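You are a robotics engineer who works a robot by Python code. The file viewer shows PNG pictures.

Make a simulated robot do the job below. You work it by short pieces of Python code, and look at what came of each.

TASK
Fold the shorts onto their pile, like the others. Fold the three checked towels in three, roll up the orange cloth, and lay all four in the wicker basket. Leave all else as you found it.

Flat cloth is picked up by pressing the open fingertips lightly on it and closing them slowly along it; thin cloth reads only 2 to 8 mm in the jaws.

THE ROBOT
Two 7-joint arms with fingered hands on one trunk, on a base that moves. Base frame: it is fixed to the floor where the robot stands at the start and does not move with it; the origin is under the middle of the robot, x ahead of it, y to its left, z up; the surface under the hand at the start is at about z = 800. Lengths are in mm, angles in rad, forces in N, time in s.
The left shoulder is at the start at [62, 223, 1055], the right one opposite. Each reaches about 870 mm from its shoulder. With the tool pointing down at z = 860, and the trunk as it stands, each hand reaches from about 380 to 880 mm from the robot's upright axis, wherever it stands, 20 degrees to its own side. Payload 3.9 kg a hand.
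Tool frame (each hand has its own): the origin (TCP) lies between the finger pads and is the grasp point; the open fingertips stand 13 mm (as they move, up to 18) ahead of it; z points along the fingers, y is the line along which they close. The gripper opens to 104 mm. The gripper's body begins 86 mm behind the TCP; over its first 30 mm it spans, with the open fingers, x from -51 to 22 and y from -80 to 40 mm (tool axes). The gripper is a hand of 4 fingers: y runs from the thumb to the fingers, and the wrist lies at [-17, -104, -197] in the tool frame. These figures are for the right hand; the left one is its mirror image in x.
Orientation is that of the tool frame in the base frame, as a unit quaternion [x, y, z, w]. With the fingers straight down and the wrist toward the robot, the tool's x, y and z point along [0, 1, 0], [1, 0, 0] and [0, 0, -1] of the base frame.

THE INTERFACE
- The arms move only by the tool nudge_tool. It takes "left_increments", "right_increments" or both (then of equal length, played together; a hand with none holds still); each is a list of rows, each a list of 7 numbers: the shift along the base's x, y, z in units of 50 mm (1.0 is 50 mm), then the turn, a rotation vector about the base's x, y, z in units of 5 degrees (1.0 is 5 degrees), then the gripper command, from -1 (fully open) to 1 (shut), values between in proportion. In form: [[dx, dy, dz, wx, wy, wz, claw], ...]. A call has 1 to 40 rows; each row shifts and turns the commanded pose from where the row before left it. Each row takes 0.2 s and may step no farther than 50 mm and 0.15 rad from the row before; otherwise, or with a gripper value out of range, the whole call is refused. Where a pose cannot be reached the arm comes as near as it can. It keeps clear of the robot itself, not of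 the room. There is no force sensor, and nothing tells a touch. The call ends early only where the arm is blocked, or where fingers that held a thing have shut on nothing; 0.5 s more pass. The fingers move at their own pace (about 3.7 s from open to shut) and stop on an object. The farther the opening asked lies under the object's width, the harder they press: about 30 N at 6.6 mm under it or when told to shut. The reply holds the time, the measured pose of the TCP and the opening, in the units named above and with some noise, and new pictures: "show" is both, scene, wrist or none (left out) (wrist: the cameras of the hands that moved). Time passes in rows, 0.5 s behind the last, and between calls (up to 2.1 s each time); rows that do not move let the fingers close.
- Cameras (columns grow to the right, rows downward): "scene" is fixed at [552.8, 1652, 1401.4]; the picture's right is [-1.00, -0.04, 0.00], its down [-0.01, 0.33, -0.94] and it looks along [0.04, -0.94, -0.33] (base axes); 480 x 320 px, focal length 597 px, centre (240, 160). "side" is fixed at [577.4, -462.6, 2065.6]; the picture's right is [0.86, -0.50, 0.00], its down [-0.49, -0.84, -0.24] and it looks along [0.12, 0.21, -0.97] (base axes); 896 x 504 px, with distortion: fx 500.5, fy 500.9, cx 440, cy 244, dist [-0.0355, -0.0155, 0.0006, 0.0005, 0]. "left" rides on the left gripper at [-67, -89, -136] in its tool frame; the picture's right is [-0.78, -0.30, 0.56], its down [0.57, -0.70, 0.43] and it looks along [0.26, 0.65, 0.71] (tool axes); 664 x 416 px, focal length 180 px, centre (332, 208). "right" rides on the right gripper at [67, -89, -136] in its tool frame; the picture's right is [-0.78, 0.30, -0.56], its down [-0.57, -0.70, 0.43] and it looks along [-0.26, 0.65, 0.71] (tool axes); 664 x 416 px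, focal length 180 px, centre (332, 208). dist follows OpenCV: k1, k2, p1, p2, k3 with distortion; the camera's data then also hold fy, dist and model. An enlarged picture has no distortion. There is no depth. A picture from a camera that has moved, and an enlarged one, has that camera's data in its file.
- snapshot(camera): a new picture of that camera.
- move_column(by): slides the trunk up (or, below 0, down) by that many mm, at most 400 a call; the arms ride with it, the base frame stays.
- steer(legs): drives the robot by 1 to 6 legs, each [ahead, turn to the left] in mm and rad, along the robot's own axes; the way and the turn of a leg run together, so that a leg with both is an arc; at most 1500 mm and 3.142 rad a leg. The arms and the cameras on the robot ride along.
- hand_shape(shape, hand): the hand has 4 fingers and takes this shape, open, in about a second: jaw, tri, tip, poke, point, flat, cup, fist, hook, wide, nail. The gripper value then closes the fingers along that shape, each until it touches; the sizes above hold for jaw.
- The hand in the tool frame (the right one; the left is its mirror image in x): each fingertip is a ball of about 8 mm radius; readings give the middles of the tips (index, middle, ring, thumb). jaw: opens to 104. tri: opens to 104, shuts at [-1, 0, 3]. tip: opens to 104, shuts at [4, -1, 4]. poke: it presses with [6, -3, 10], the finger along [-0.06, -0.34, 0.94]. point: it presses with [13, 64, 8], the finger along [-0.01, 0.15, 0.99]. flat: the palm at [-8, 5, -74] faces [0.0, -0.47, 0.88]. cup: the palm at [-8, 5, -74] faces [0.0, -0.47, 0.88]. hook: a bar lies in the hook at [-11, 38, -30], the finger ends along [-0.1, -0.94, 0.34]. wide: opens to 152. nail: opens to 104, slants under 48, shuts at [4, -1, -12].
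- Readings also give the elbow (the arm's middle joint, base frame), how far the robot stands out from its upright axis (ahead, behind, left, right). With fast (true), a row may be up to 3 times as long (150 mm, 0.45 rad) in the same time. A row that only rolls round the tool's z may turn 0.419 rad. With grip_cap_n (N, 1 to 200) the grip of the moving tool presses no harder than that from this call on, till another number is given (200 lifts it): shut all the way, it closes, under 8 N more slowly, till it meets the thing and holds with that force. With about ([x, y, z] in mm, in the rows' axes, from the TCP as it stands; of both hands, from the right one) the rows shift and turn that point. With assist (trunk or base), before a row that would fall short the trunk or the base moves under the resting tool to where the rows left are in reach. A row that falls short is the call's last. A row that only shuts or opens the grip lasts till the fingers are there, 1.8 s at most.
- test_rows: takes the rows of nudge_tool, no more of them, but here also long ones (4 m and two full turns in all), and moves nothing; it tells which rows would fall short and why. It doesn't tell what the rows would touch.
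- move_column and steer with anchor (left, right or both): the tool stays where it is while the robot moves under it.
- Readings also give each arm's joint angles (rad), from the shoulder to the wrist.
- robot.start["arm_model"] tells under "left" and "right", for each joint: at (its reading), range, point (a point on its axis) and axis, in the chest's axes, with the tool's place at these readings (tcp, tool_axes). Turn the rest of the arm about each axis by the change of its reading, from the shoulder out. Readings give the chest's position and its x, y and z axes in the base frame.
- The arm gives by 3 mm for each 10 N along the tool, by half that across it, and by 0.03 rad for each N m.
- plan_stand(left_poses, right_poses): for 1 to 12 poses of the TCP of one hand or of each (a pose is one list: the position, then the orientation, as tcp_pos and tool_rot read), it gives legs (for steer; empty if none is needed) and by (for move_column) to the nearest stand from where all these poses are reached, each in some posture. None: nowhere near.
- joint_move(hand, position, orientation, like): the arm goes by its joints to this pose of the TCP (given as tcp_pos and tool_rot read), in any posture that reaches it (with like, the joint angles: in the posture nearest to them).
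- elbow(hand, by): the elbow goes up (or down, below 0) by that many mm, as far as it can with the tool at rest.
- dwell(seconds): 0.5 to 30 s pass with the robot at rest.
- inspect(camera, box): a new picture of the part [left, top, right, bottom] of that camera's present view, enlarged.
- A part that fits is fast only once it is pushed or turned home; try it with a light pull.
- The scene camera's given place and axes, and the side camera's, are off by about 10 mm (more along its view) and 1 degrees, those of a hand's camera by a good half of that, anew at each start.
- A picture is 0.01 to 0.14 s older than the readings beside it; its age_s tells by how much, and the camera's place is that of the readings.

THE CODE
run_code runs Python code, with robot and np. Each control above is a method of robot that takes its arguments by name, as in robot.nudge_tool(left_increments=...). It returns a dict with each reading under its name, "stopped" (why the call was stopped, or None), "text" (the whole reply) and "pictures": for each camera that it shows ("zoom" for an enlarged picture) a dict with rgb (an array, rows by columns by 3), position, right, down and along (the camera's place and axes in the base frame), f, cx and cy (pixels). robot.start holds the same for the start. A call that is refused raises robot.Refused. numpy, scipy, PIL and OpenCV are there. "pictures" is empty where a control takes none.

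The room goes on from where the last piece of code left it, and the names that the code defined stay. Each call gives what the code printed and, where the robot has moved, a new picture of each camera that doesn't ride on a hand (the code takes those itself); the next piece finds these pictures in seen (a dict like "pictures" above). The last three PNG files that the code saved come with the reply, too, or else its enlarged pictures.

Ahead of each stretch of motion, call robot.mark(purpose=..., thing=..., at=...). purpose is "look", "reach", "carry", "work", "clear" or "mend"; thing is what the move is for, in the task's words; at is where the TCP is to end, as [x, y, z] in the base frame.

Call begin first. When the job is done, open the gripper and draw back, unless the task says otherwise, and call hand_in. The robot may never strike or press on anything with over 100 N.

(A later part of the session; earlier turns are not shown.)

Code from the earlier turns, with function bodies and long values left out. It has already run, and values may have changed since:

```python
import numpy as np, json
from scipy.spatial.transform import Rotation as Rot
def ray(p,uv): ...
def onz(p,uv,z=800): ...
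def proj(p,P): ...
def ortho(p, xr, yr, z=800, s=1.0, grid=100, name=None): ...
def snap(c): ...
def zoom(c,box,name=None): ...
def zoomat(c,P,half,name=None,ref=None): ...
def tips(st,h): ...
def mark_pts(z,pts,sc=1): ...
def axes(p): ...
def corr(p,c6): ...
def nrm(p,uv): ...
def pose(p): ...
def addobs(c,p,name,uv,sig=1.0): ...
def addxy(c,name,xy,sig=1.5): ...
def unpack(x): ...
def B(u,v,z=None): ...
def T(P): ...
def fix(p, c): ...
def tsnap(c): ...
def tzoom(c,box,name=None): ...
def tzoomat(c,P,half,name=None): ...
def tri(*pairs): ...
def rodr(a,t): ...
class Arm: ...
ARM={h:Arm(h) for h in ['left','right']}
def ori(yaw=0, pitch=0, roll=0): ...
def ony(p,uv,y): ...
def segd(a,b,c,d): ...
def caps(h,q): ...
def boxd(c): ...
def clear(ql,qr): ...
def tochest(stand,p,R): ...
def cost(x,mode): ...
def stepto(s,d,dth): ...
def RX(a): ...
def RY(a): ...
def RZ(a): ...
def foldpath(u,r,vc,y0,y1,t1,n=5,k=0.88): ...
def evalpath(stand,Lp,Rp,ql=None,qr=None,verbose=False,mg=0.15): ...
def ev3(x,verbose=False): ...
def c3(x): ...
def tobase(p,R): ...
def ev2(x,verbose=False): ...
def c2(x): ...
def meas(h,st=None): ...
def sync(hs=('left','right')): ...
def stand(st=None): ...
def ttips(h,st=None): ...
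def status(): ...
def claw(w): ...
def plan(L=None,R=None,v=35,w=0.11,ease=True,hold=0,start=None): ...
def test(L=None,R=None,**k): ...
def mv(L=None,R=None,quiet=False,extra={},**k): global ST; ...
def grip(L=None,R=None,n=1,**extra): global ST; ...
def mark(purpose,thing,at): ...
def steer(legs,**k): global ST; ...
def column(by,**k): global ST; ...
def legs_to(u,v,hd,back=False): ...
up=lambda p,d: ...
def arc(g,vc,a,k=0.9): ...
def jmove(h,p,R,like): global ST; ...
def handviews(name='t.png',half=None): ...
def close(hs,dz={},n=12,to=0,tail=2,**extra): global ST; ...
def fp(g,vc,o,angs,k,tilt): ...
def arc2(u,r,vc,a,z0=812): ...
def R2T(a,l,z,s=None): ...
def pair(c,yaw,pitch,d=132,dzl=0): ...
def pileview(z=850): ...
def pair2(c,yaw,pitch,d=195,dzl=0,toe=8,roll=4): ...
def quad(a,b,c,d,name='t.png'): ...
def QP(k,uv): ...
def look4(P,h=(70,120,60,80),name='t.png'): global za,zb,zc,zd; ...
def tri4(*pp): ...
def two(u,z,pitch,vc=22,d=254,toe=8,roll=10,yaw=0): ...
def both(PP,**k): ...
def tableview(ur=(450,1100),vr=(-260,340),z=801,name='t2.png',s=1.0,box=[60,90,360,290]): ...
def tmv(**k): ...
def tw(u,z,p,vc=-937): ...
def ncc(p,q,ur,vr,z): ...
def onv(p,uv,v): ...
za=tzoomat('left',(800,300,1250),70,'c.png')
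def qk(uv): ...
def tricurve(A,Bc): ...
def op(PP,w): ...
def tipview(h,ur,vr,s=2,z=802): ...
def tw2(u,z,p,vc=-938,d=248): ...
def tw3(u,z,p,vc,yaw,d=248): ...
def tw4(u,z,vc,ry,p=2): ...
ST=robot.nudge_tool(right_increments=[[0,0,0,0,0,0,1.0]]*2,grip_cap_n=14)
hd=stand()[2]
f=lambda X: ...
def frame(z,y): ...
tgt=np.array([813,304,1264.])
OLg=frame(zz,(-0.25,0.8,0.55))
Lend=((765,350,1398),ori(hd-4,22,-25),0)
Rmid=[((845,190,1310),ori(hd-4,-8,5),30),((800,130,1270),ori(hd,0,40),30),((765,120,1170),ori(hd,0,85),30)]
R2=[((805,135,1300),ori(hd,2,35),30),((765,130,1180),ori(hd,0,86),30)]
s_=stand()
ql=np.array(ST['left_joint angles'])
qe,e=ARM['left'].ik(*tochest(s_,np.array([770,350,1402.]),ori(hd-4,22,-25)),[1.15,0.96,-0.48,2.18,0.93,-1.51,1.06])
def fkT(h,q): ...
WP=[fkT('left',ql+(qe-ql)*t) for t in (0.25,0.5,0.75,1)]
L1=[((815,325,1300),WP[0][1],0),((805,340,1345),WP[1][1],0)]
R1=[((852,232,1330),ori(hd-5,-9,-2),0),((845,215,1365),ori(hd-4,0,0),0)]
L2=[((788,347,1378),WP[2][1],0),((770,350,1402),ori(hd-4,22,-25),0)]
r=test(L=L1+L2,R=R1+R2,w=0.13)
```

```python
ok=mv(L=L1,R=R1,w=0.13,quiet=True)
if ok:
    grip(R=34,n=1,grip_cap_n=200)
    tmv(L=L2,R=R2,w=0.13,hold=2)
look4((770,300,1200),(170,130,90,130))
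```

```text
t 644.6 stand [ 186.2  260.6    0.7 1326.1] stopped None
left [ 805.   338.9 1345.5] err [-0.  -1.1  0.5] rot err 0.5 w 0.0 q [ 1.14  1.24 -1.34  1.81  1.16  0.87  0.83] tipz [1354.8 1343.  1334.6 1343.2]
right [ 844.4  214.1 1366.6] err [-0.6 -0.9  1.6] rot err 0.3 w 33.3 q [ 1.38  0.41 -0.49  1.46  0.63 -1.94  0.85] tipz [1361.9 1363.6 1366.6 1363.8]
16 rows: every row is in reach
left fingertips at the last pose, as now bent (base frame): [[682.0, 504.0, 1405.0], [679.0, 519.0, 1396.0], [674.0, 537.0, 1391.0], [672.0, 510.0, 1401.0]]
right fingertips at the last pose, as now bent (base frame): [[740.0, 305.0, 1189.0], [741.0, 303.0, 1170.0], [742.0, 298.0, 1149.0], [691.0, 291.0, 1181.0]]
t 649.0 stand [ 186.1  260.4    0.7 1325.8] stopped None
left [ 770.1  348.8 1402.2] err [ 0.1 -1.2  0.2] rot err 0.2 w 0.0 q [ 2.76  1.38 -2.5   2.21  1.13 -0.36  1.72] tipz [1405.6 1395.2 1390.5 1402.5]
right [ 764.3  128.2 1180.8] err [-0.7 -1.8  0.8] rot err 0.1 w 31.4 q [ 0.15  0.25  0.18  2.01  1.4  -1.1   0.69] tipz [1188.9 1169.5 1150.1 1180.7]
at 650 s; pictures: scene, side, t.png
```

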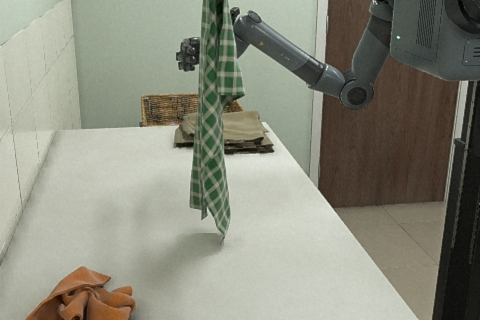

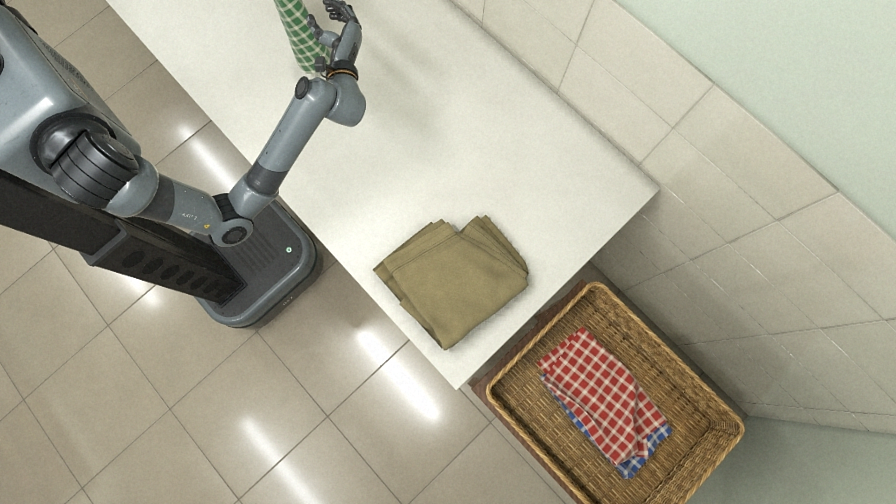

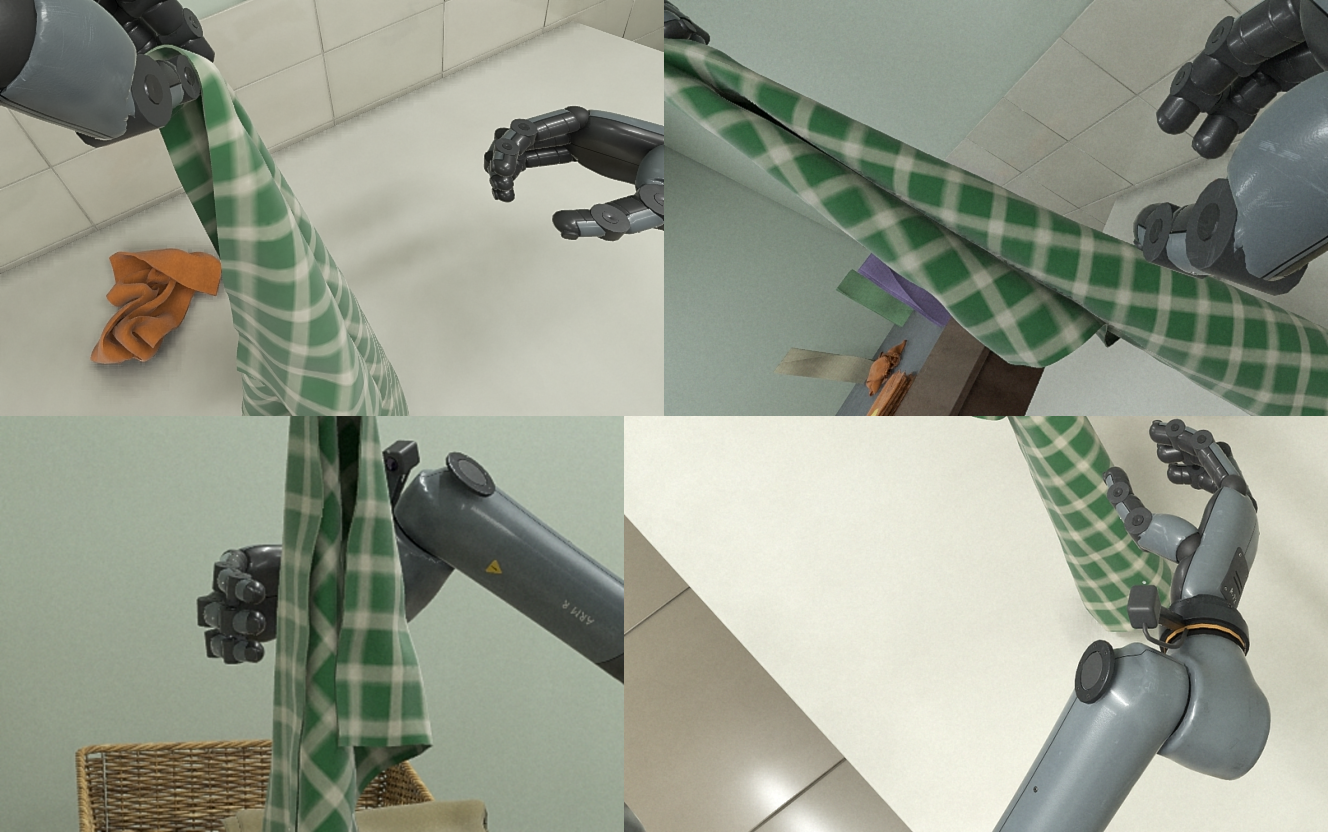

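```python
print(ST['left_elbow'])
for y_,p_,r_ in ((-90,25,0),(-100,25,-5),(-110,25,0)):
    print(y_,end=' '); test(L=[((790,335,1402),ori(hd+y_/2,25,-15),0),((800,320,1402),ori(hd+y_,p_,r_),0)])
look4((735,380,1120),(100,60,40,130))
```

```text
[182.1, 728.0, 1563.0]
-90 15 rows: every row is in reach
left fingertips at the last pose, as now bent (base frame): [[706.0, 476.0, 1402.0], [722.0, 487.0, 1399.0], [738.0, 494.0, 1402.0], [709.0, 488.0, 1402.0]]
-100 16 rows: every row is in reach
left fingertips at the last pose, as now bent (base frame): [[703.0, 478.0, 1403.0], [721.0, 484.0, 1399.0], [739.0, 488.0, 1400.0], [709.0, 488.0, 1402.0]]
-110 18 rows: every row is in reach
left fingertips at the last pose, as now bent (base frame): [[702.0, 479.0, 1402.0], [720.0, 483.0, 1399.0], [739.0, 484.0, 1402.0], [709.0, 489.0, 1402.0]]
at 652 s; pictures: scene, side, t.png
```

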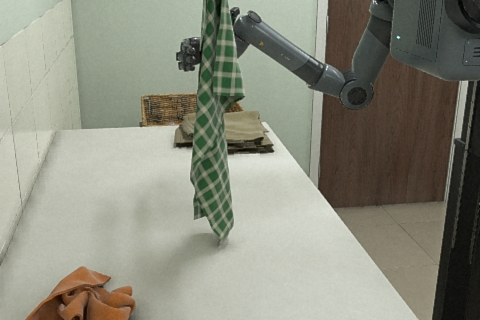

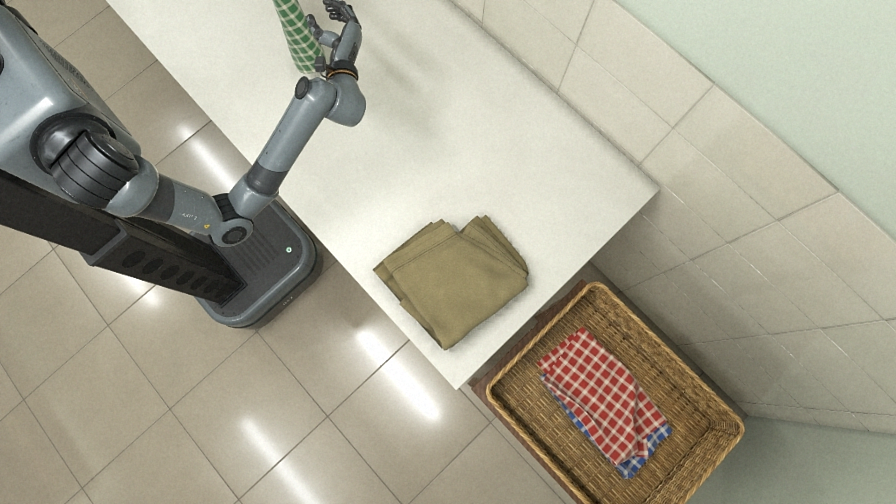

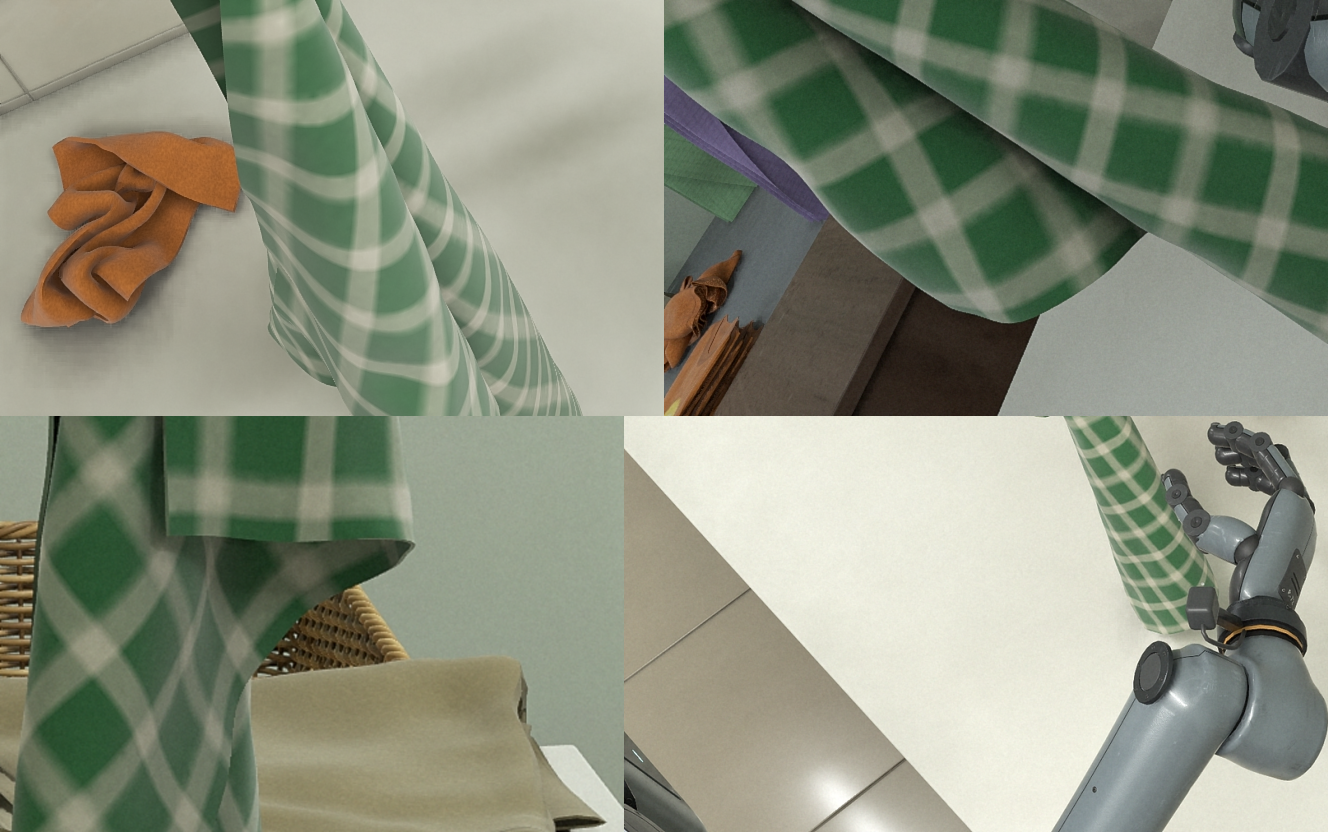

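```python
mark('reach','green checked towel',(820,300,1185))
ok=tmv(L=[((785,335,1418),ori(hd-58,25,-15),0),((790,330,1422),ori(hd-118,25,-3),0)],R=[((780,135,1180),ori(hd+3,0,88),30),((800,150,1180),ori(hd+8,0,90),30)],w=0.11,hold=3)
```

```text
22 rows: left hand would fall short: row 18 (row 18: joint 6 at its end (1 is at the shoulder); short by 0.0 mm and 0.052 rad; the last pose is in reach with the trunk moved by 50.0 mm; with assist the robot looks for a place from which the rows are in reach)
left fingertips at the last pose, as now bent (base frame): [[689.0, 487.0, 1423.0], [707.0, 489.0, 1419.0], [726.0, 487.0, 1421.0], [697.0, 496.0, 1422.0]]
right fingertips at the last pose, as now bent (base frame): [[767.0, 334.0, 1190.0], [767.0, 333.0, 1170.0], [768.0, 330.0, 1150.0], [723.0, 316.0, 1181.0]]
NOT MOVED
at 652 s; pictures: scene, side
```

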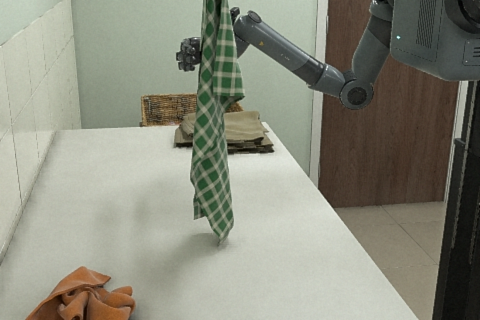

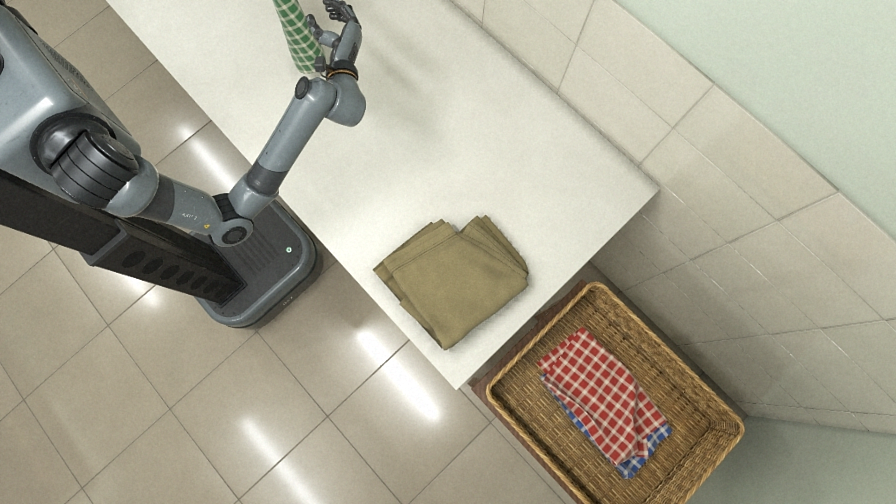

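```python
look4((810,310,1180),(130,100,60,130))
```

```text
at 652 s; pictures: t.png
```

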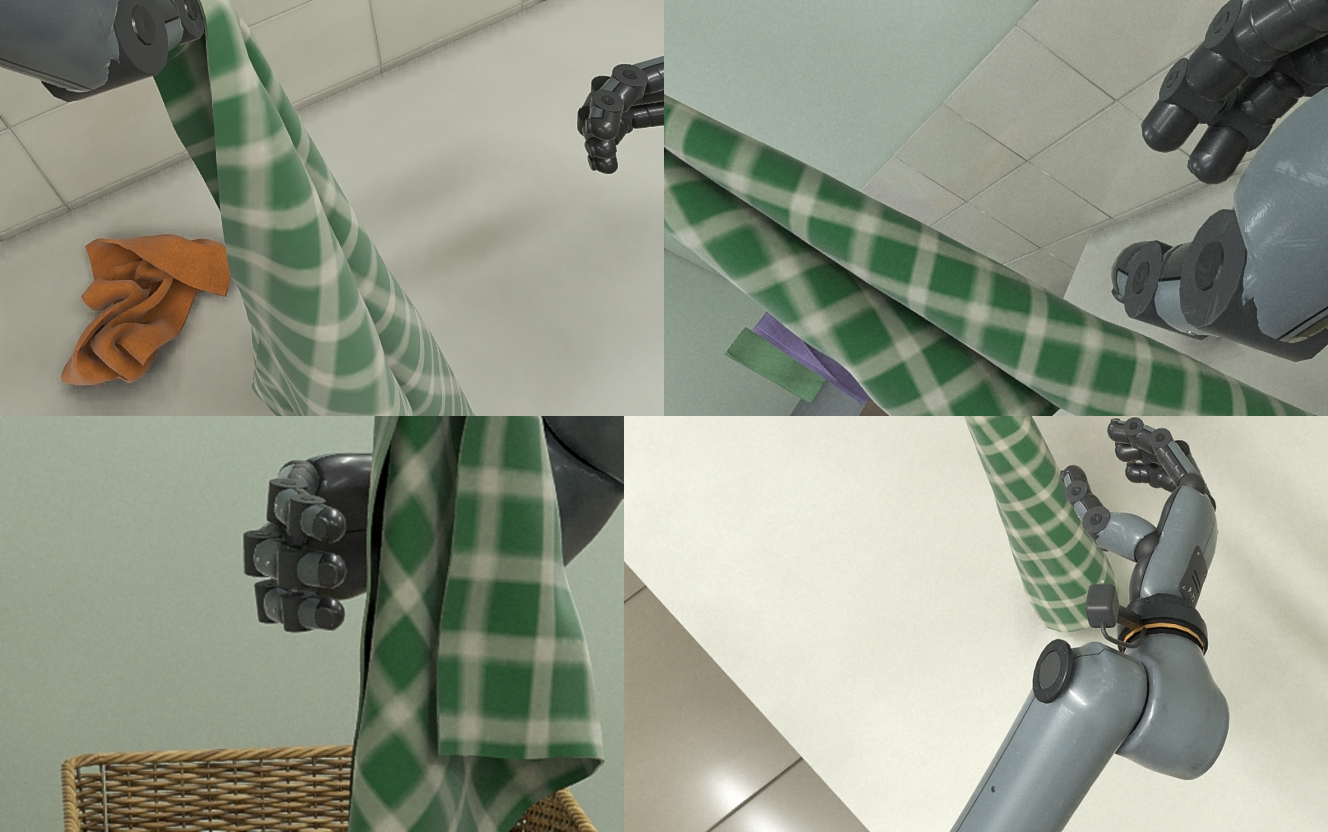

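```python
ok=tmv(L=[((775,345,1416),ori(hd-58,32,-15),0),((770,345,1420),ori(hd-116,38,-8),0)],R=[((775,140,1180),ori(hd+3,0,88),30),((790,165,1180),ori(hd+8,0,90),30)],w=0.11,hold=3)
if ok: look4((790,320,1180),(130,100,60,130))
```

```text
22 rows: every row is in reach
left fingertips at the last pose, as now bent (base frame): [[666.0, 498.0, 1423.0], [684.0, 498.0, 1417.0], [703.0, 497.0, 1417.0], [675.0, 506.0, 1420.0]]
right fingertips at the last pose, as now bent (base frame): [[754.0, 346.0, 1190.0], [754.0, 345.0, 1170.0], [755.0, 342.0, 1150.0], [710.0, 328.0, 1181.0]]
t 656.5 stand [ 186.1  260.6    0.7 1325.5] stopped None
left [ 770.4  344.  1419.4] err [ 0.4 -1.  -0.6] rot err 2.5 w 0.0 q [ 1.71  0.61 -0.75  0.45  2.62 -2.01 -1.07] tipz [1422.9 1416.6 1415.5 1421.1]
right [ 789.3  164.2 1180.8] err [-0.7 -0.8  0.8] rot err 0.2 w 31.4 q [ 0.3   0.23  0.15  1.8   1.52 -1.15  0.6 ] tipz [1189.2 1169.6 1150.  1180.9]
at 658 s; pictures: scene, side, t.png
```

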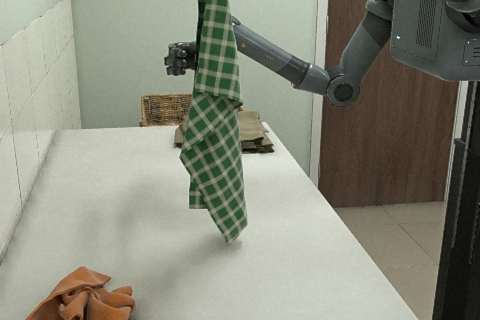

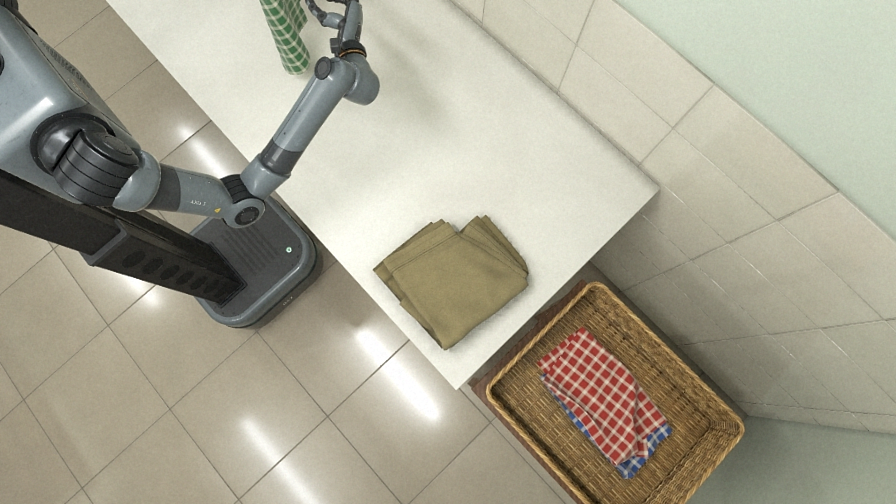

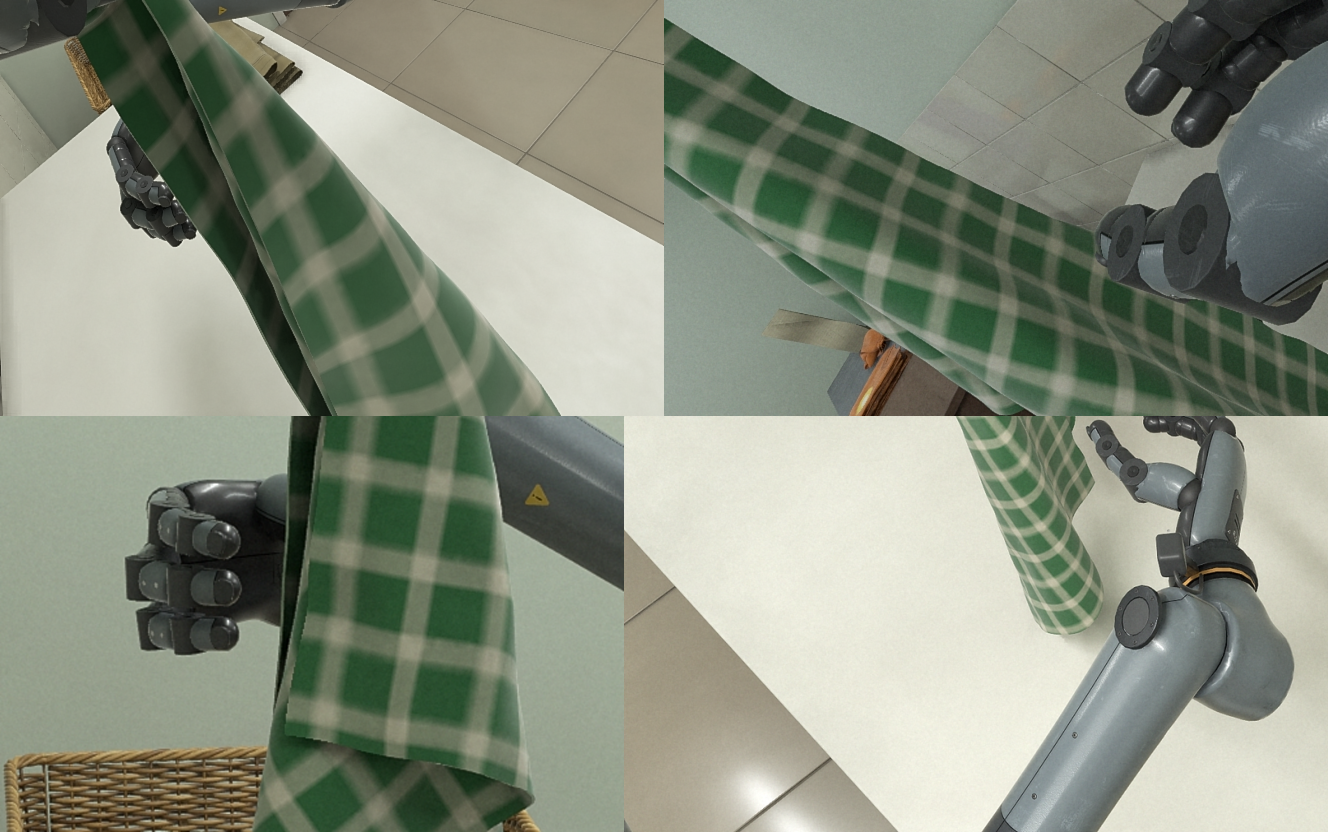

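```python
look4((780,350,1250),(220,150,90,130))
```

```text
at 661 s; pictures: t.png
```

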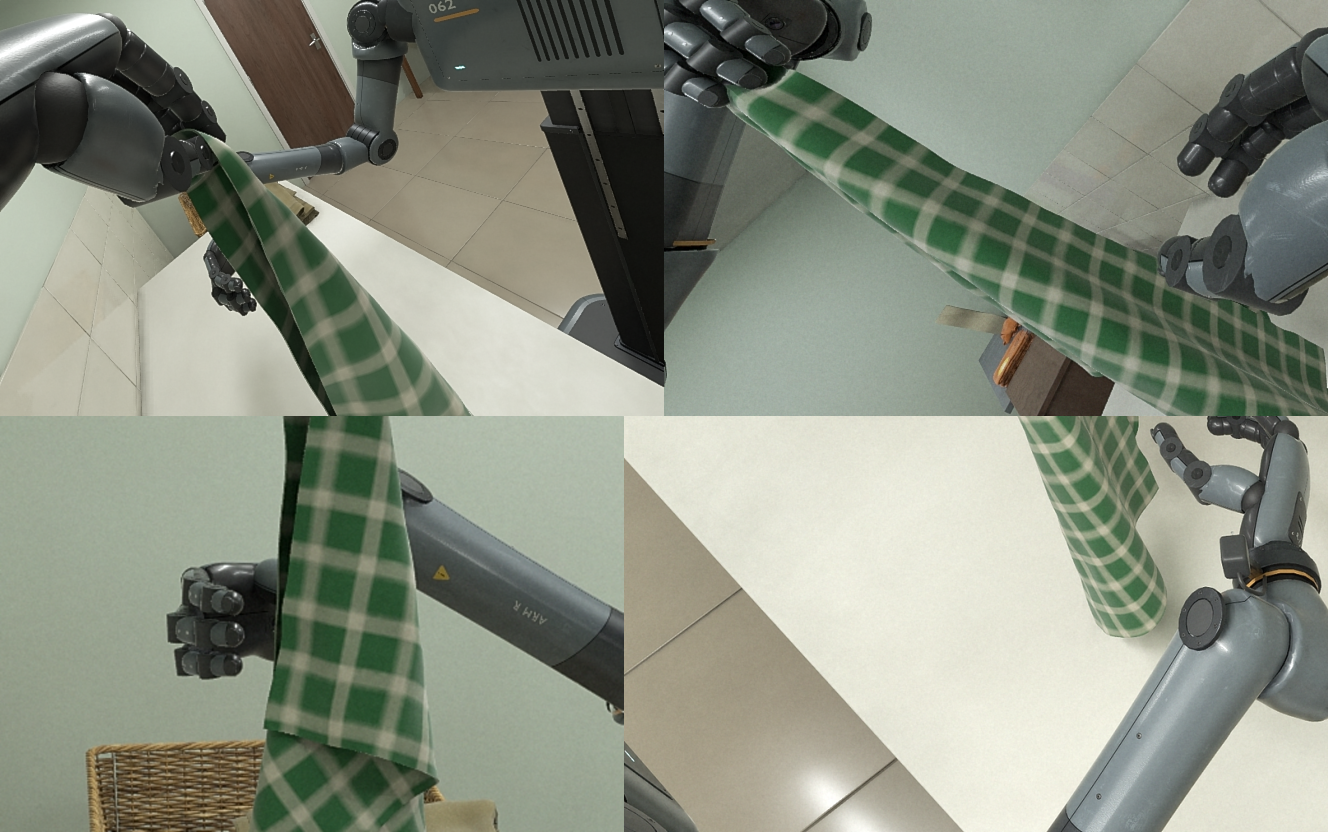

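```python
look4((795,375,1200),(110,120,60,130))
```

```text
at 661 s; pictures: t.png
```

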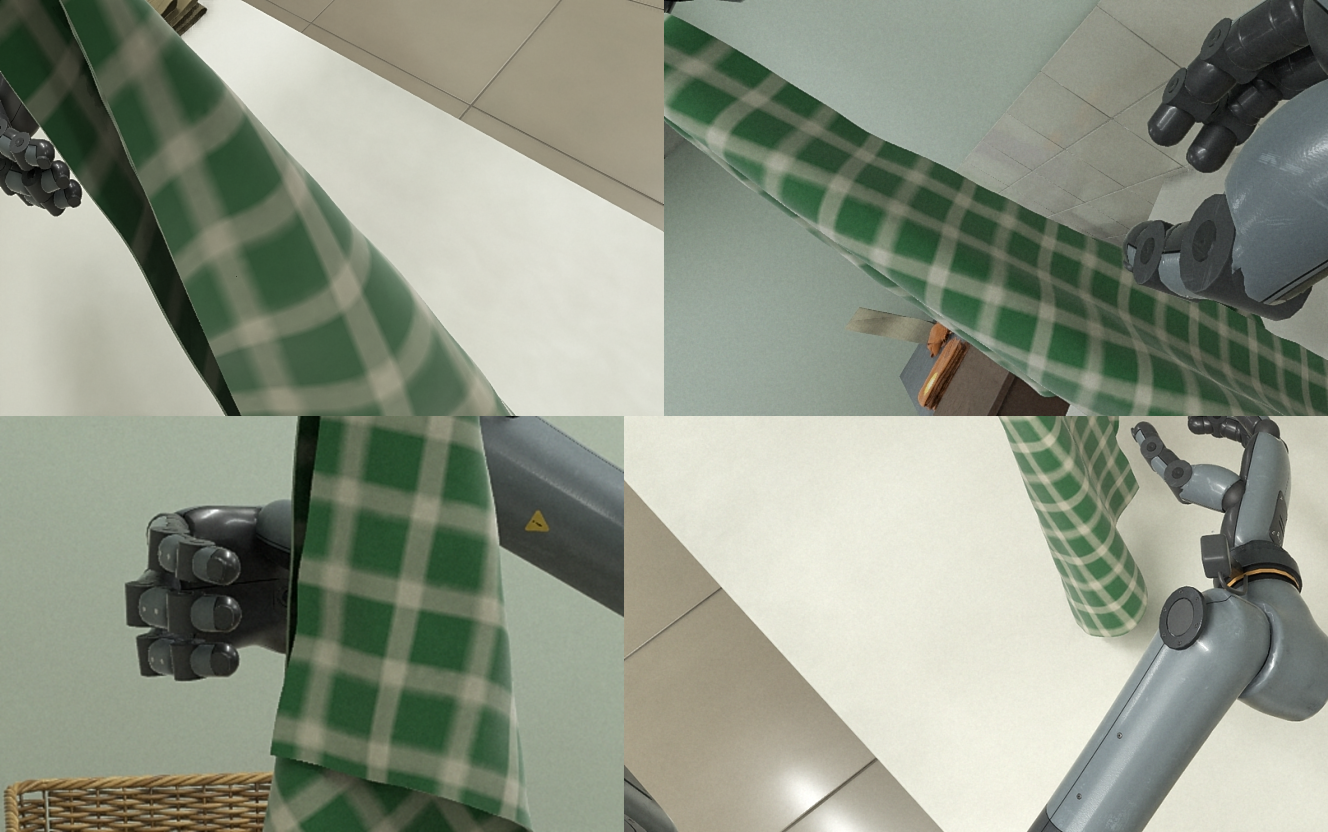

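```python
print('short'); ed=tricurve([(320,420),(305,540),(292,640),(280,710),(271,753)],[(62,0),(100,95),(140,185),(180,280),(215,360),(240,415)])
print('long'); _=tricurve([(296,420),(291,540),(288,620)],[(0,75),(60,155),(125,240),(175,330),(228,415)])
print('cross'); 
for a,b in (((350,490),(212,240)),((335,575),(232,337)),((432,508),(290,190)),((408,598),(345,290))): tri4(a,b)
print(np.round(za['position']))
```

```text
short
(320, 420) [ 791.  361. 1273.] [0.0, 0.0] [202. 331.]
(305, 540) [ 796.  354. 1229.] [0.0, 0.0] [238. 410.]
(292, 640) [ 799.  331. 1188.] [0.7, 0.7] [238. 412.]
(280, 710) [ 801.  313. 1157.] [1.8, 1.8] [237. 409.]
(271, 753) [ 803.  301. 1138.] [2.8, 2.8] [237. 409.]
long
(296, 420) [ 797.  331. 1269.] [0.0, 0.0] [140. 266.]
(291, 540) [ 800.  338. 1227.] [0.0, 0.0] [201. 372.]
(288, 620) [ 801.  333. 1196.] [0.2, 0.2] [226. 412.]
cross
[ 772.7  321.5 1242.1] [3.2, 3.2]
[ 783.5  329.  1211.8] [0.8, 0.8]
[ 739.2  325.6 1236.3] [6.2, 6.2]
[ 748.3  340.9 1205.3] [8.4, 8.4]
[ 786.  494. 1472.]
at 661 s; pictures: none, as the robot has not moved
```

```python
sync(['left'])
Rp=[((760,150,1180),ori(hd-8,0,90),22),((715,160,1185),ori(hd-30,0,90),22),((700,215,1185),ori(hd-55,0,90),22)]
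for pe in (((815,295,1412),ori(hd+78,15,-20)),((815,295,1412),ori(hd+78,25,-12)),((820,300,1412),ori(hd+72,22,-8))):
    test(L=[((780,345,1416),ori(hd-55,32,-12),0),((795,325,1414),ori(hd+10,25,-15),0),(*pe,0)],R=Rp,w=0.135)
```

```text
26 rows: every row is in reach
left fingertips at the last pose, as now bent (base frame): [[737.0, 475.0, 1414.0], [720.0, 472.0, 1406.0], [702.0, 469.0, 1403.0], [729.0, 467.0, 1414.0]]
right fingertips at the last pose, as now bent (base frame): [[655.0, 350.0, 1195.0], [654.0, 350.0, 1175.0], [652.0, 347.0, 1155.0], [619.0, 381.0, 1186.0]]
27 rows: every row is in reach
left fingertips at the last pose, as now bent (base frame): [[737.0, 475.0, 1415.0], [719.0, 472.0, 1408.0], [701.0, 469.0, 1407.0], [729.0, 466.0, 1414.0]]
right fingertips at the last pose, as now bent (base frame): [[655.0, 351.0, 1195.0], [655.0, 350.0, 1175.0], [653.0, 348.0, 1155.0], [619.0, 381.0, 1186.0]]
26 rows: every row is in reach
left fingertips at the last pose, as now bent (base frame): [[741.0, 480.0, 1414.0], [723.0, 479.0, 1409.0], [705.0, 477.0, 1409.0], [733.0, 473.0, 1414.0]]
right fingertips at the last pose, as now bent (base frame): [[655.0, 351.0, 1195.0], [654.0, 350.0, 1175.0], [652.0, 348.0, 1155.0], [619.0, 381.0, 1186.0]]
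at 661 s; pictures: scene, side
```

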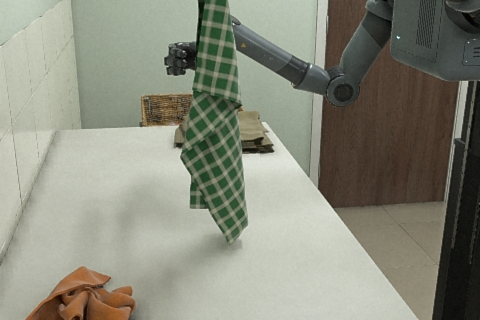

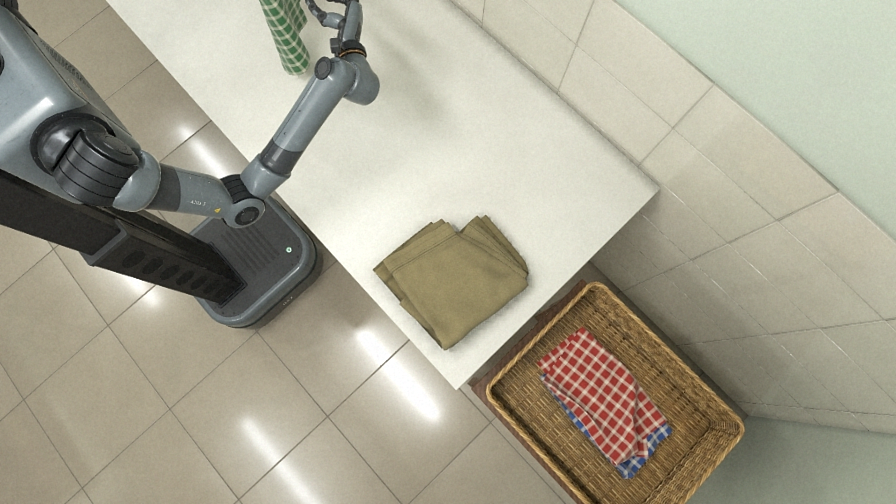

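```python
for pe in (((820,295,1420),ori(hd+88,33,-10)),((815,295,1420),ori(hd+82,30,-10)),((815,295,1416),ori(hd+78,25,-12))):
    Lp=[((780,345,1420),ori(hd-50,35,-10),0),((795,325,1420),ori(hd+18,33,-10),0),(*pe,0)]
    if 'every row' in test(L=Lp,R=Rp,w=0.13)['text']:
        mv(L=Lp,R=Rp,w=0.13,hold=3); break
```

```text
29 rows: left hand would fall short: row 28, 29 (row 28: the arm would meet the robot's body; short by 4.0 mm and 0.105 rad; no clear posture reaches the last pose from here; it does with the base 200.0 mm ahead and 0.0 to the left and the trunk moved by 150.0; it does with the tool turned by [0.035, -0.209, -0.14] rad about the base axes; with assist the robot looks for a place from which the rows are in reach)
left fingertips at the last pose, as now bent (base frame): [[740.0, 477.0, 1423.0], [723.0, 471.0, 1417.0], [705.0, 465.0, 1416.0], [734.0, 467.0, 1421.0]]
right fingertips at the last pose, as now bent (base frame): [[655.0, 351.0, 1195.0], [654.0, 350.0, 1175.0], [652.0, 348.0, 1155.0], [619.0, 381.0, 1186.0]]
28 rows: left hand would fall short: row 28 (row 28: the arm would meet the robot's body; short by 2.0 mm and 0.052 rad; the last pose is in reach with the trunk moved by 100.0 mm; with assist the robot looks for a place from which the rows are in reach)
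left fingertips at the last pose, as now bent (base frame): [[736.0, 475.0, 1423.0], [719.0, 472.0, 1417.0], [701.0, 467.0, 1416.0], [729.0, 467.0, 1421.0]]
right fingertips at the last pose, as now bent (base frame): [[655.0, 351.0, 1195.0], [654.0, 350.0, 1175.0], [652.0, 348.0, 1155.0], [619.0, 381.0, 1186.0]]
28 rows: every row is in reach
left fingertips at the last pose, as now bent (base frame): [[737.0, 475.0, 1419.0], [719.0, 472.0, 1412.0], [701.0, 469.0, 1411.0], [729.0, 467.0, 1417.0]]
right fingertips at the last pose, as now bent (base frame): [[655.0, 351.0, 1195.0], [654.0, 350.0, 1175.0], [652.0, 348.0, 1155.0], [619.0, 381.0, 1186.0]]
t 668.0 stand [ 186.2  260.4    0.7 1325.6] stopped None
left [ 815.2  294.9 1416.7] err [ 0.2 -0.1  0.7] rot err 0.5 w 0.0 q [ 2.3   0.32 -1.89  1.14  1.56 -2.01  2.26] tipz [1419.1 1412.4 1410.8 1416.7]
right [ 699.1  213.9 1186.5] err [-0.9 -1.1  1.5] rot err 0.3 w 21.8 q [ 0.27  0.77 -0.76  2.48  2.49  1.31 -0.39] tipz [1194.4 1174.8 1155.9 1186. ]
at 668 s; pictures: scene, side
```

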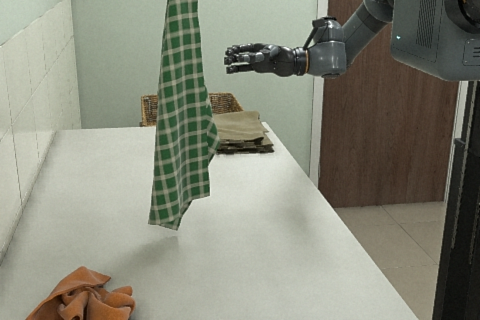

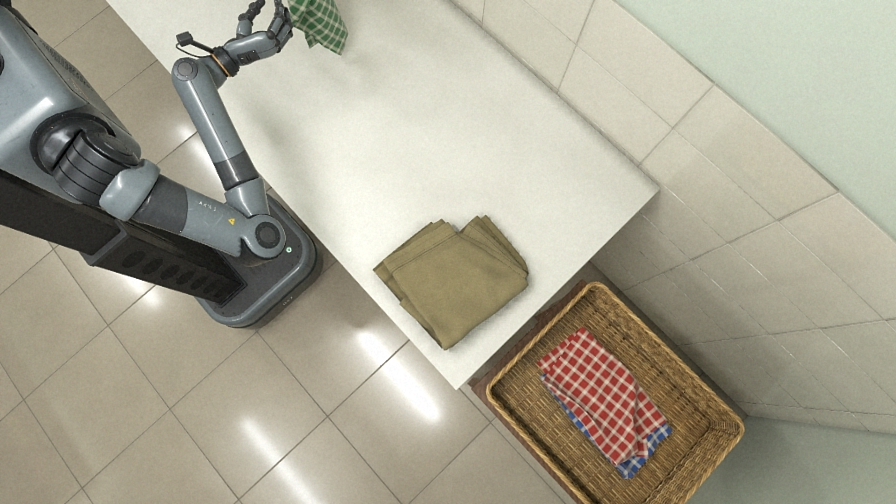

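```python
look4((800,285,1190),(130,100,60,130))
```

```text
at 671 s; pictures: t.png
```

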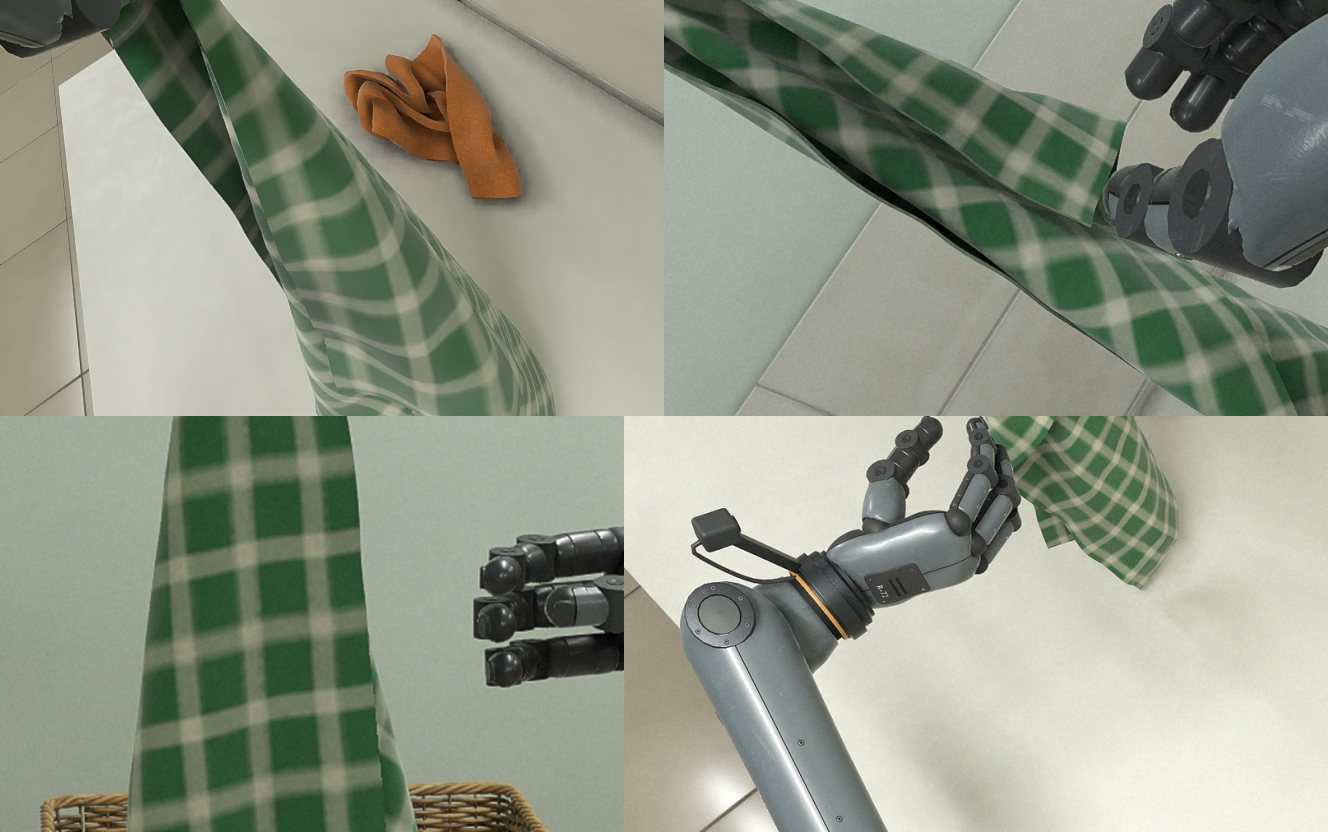

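```python
look4((795,265,1170),(80,65,45,60))
```

```text
at 671 s; pictures: t.png
```

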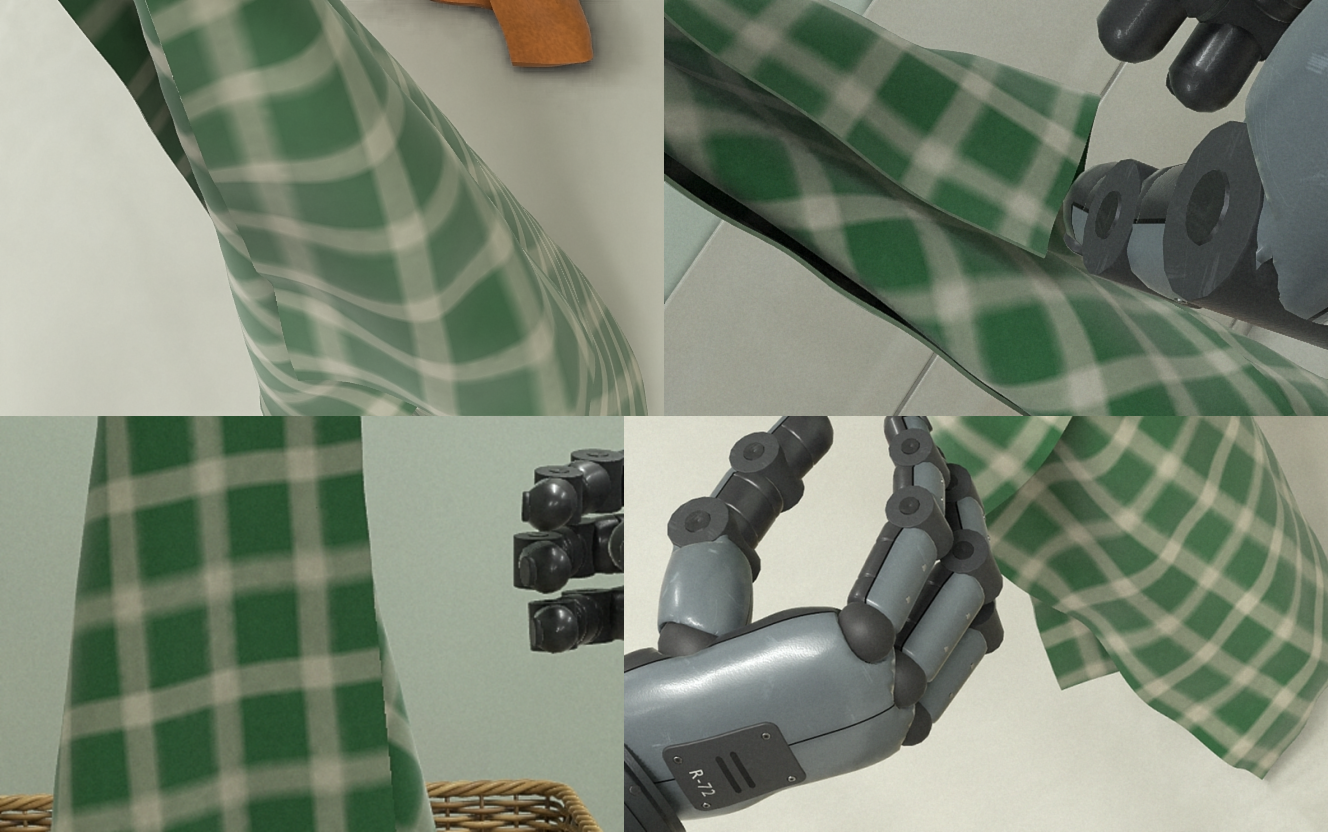

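```python
cn=tri4((296,369),(1047,259))
LE=[(142,0),(175,90),(215,195),(250,255),(275,290),(284,330),(296,369)]
ed=tricurve([(700,42),(800,115),(880,175),(960,222),(1010,245)],LE)
print('flap crossings'); k1=tri4((322,345),(1025,215)); k2=tri4((300,298),(935,160)); k3=tri4((438,372),(1058,135)); k4=tri4((425,312),(990,95))
print('bulge'); _=tricurve([(825,215),(955,297),(1090,385)],[(205,210),(228,265),(245,335),(262,410)])
_=tricurve([(385,640),(400,700),(420,770)],[(700,150),(825,215),(955,297),(1090,385)])
```

```text
[ 778.5  267.4 1156.9] [1.6, 1.6]
(700, 42) [ 793.  266. 1266.] [0.0, 0.0] [220. 203.]
(800, 115) [ 791.  269. 1234.] [0.1, 0.1] [246. 248.]
(880, 175) [ 789.  271. 1207.] [0.0, 0.0] [267. 279.]
(960, 222) [ 784.  270. 1182.] [0.0, 0.0] [283. 324.]
(1010, 245) [ 780.  268. 1167.] [0.0, 0.0] [293. 358.]
flap crossings
[ 790.4  264.  1165.6] [2.8, 2.8]
[ 794.2  264.5 1196.1] [2.9, 2.9]
[ 816.5  244.4 1162.2] [4.3, 4.3]
[ 823.   247.  1186.9] [5.3, 5.3]
bulge
(825, 215) [ 782.  285. 1214.] [0.0, 0.0] [213. 230.]
(955, 297) [ 773.  285. 1175.] [0.1, 0.1] [236. 297.]
(1090, 385) [ 762.  284. 1133.] [0.0, 0.0] [252. 365.]
(385, 640) [ 776.  286. 1171.] [0.2, 0.2] [963. 302.]
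(400, 700) [ 772.  286. 1152.] [0.0, 0.0] [1021.  340.]
(420, 770) [ 766.  286. 1131.] [0.1, 0.1] [1090.  385.]
at 671 s; pictures: none, as the robot has not moved
```

```python
O=ori(-60,0,90); W=56
def tcp_for_thumb(th,O,w): return np.array(th,float)-O.apply([0,-(w/2+8.5),3])
path=[(745,270,1232),(778,277,1240),(798,281,1228),(799,281,1188)]
Rp=[(tcp_for_thumb(t,O,W),O,W) for t in path]; print(np.round([r[0] for r in Rp]))
mark('reach','green checked towel',Rp[-1][0])
ok=tmv(R=Rp,v=14,hold=1)
print(np.round(ttips('right')))
look4((800,265,1185),(80,90,45,60))
```

```text
[[ 761.  237. 1232.]
 [ 794.  244. 1240.]
 [ 814.  248. 1228.]
 [ 815.  248. 1188.]]
16 rows: every row is in reach
right fingertips at the last pose, as now bent (base frame): [[755.0, 409.0, 1197.0], [755.0, 409.0, 1178.0], [753.0, 406.0, 1158.0], [728.0, 437.0, 1189.0]]
t 674.1 stand [ 186.1  260.3    0.7 1326. ] stopped None
left [ 815.3  294.7 1416.7] err [ 0.3 -0.3  0.7] rot err 0.6 w 0.0 q [ 2.3   0.32 -1.89  1.14  1.56 -2.01  2.26] tipz [1419.1 1412.4 1410.8 1416.7]
right [ 813.5  246.7 1188.6] err [-1.2 -1.2  0.6] rot err 0.3 w 54.6 q [ 0.51  0.51 -0.73  2.06  2.5   1.27 -0.43] tipz [1198.  1177.8 1156.3 1188.2]
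[[ 835.  219. 1198.]
 [ 835.  218. 1178.]
 [ 832.  216. 1156.]
 [ 798.  280. 1188.]]
at 674 s; pictures: scene, side, t.png
```

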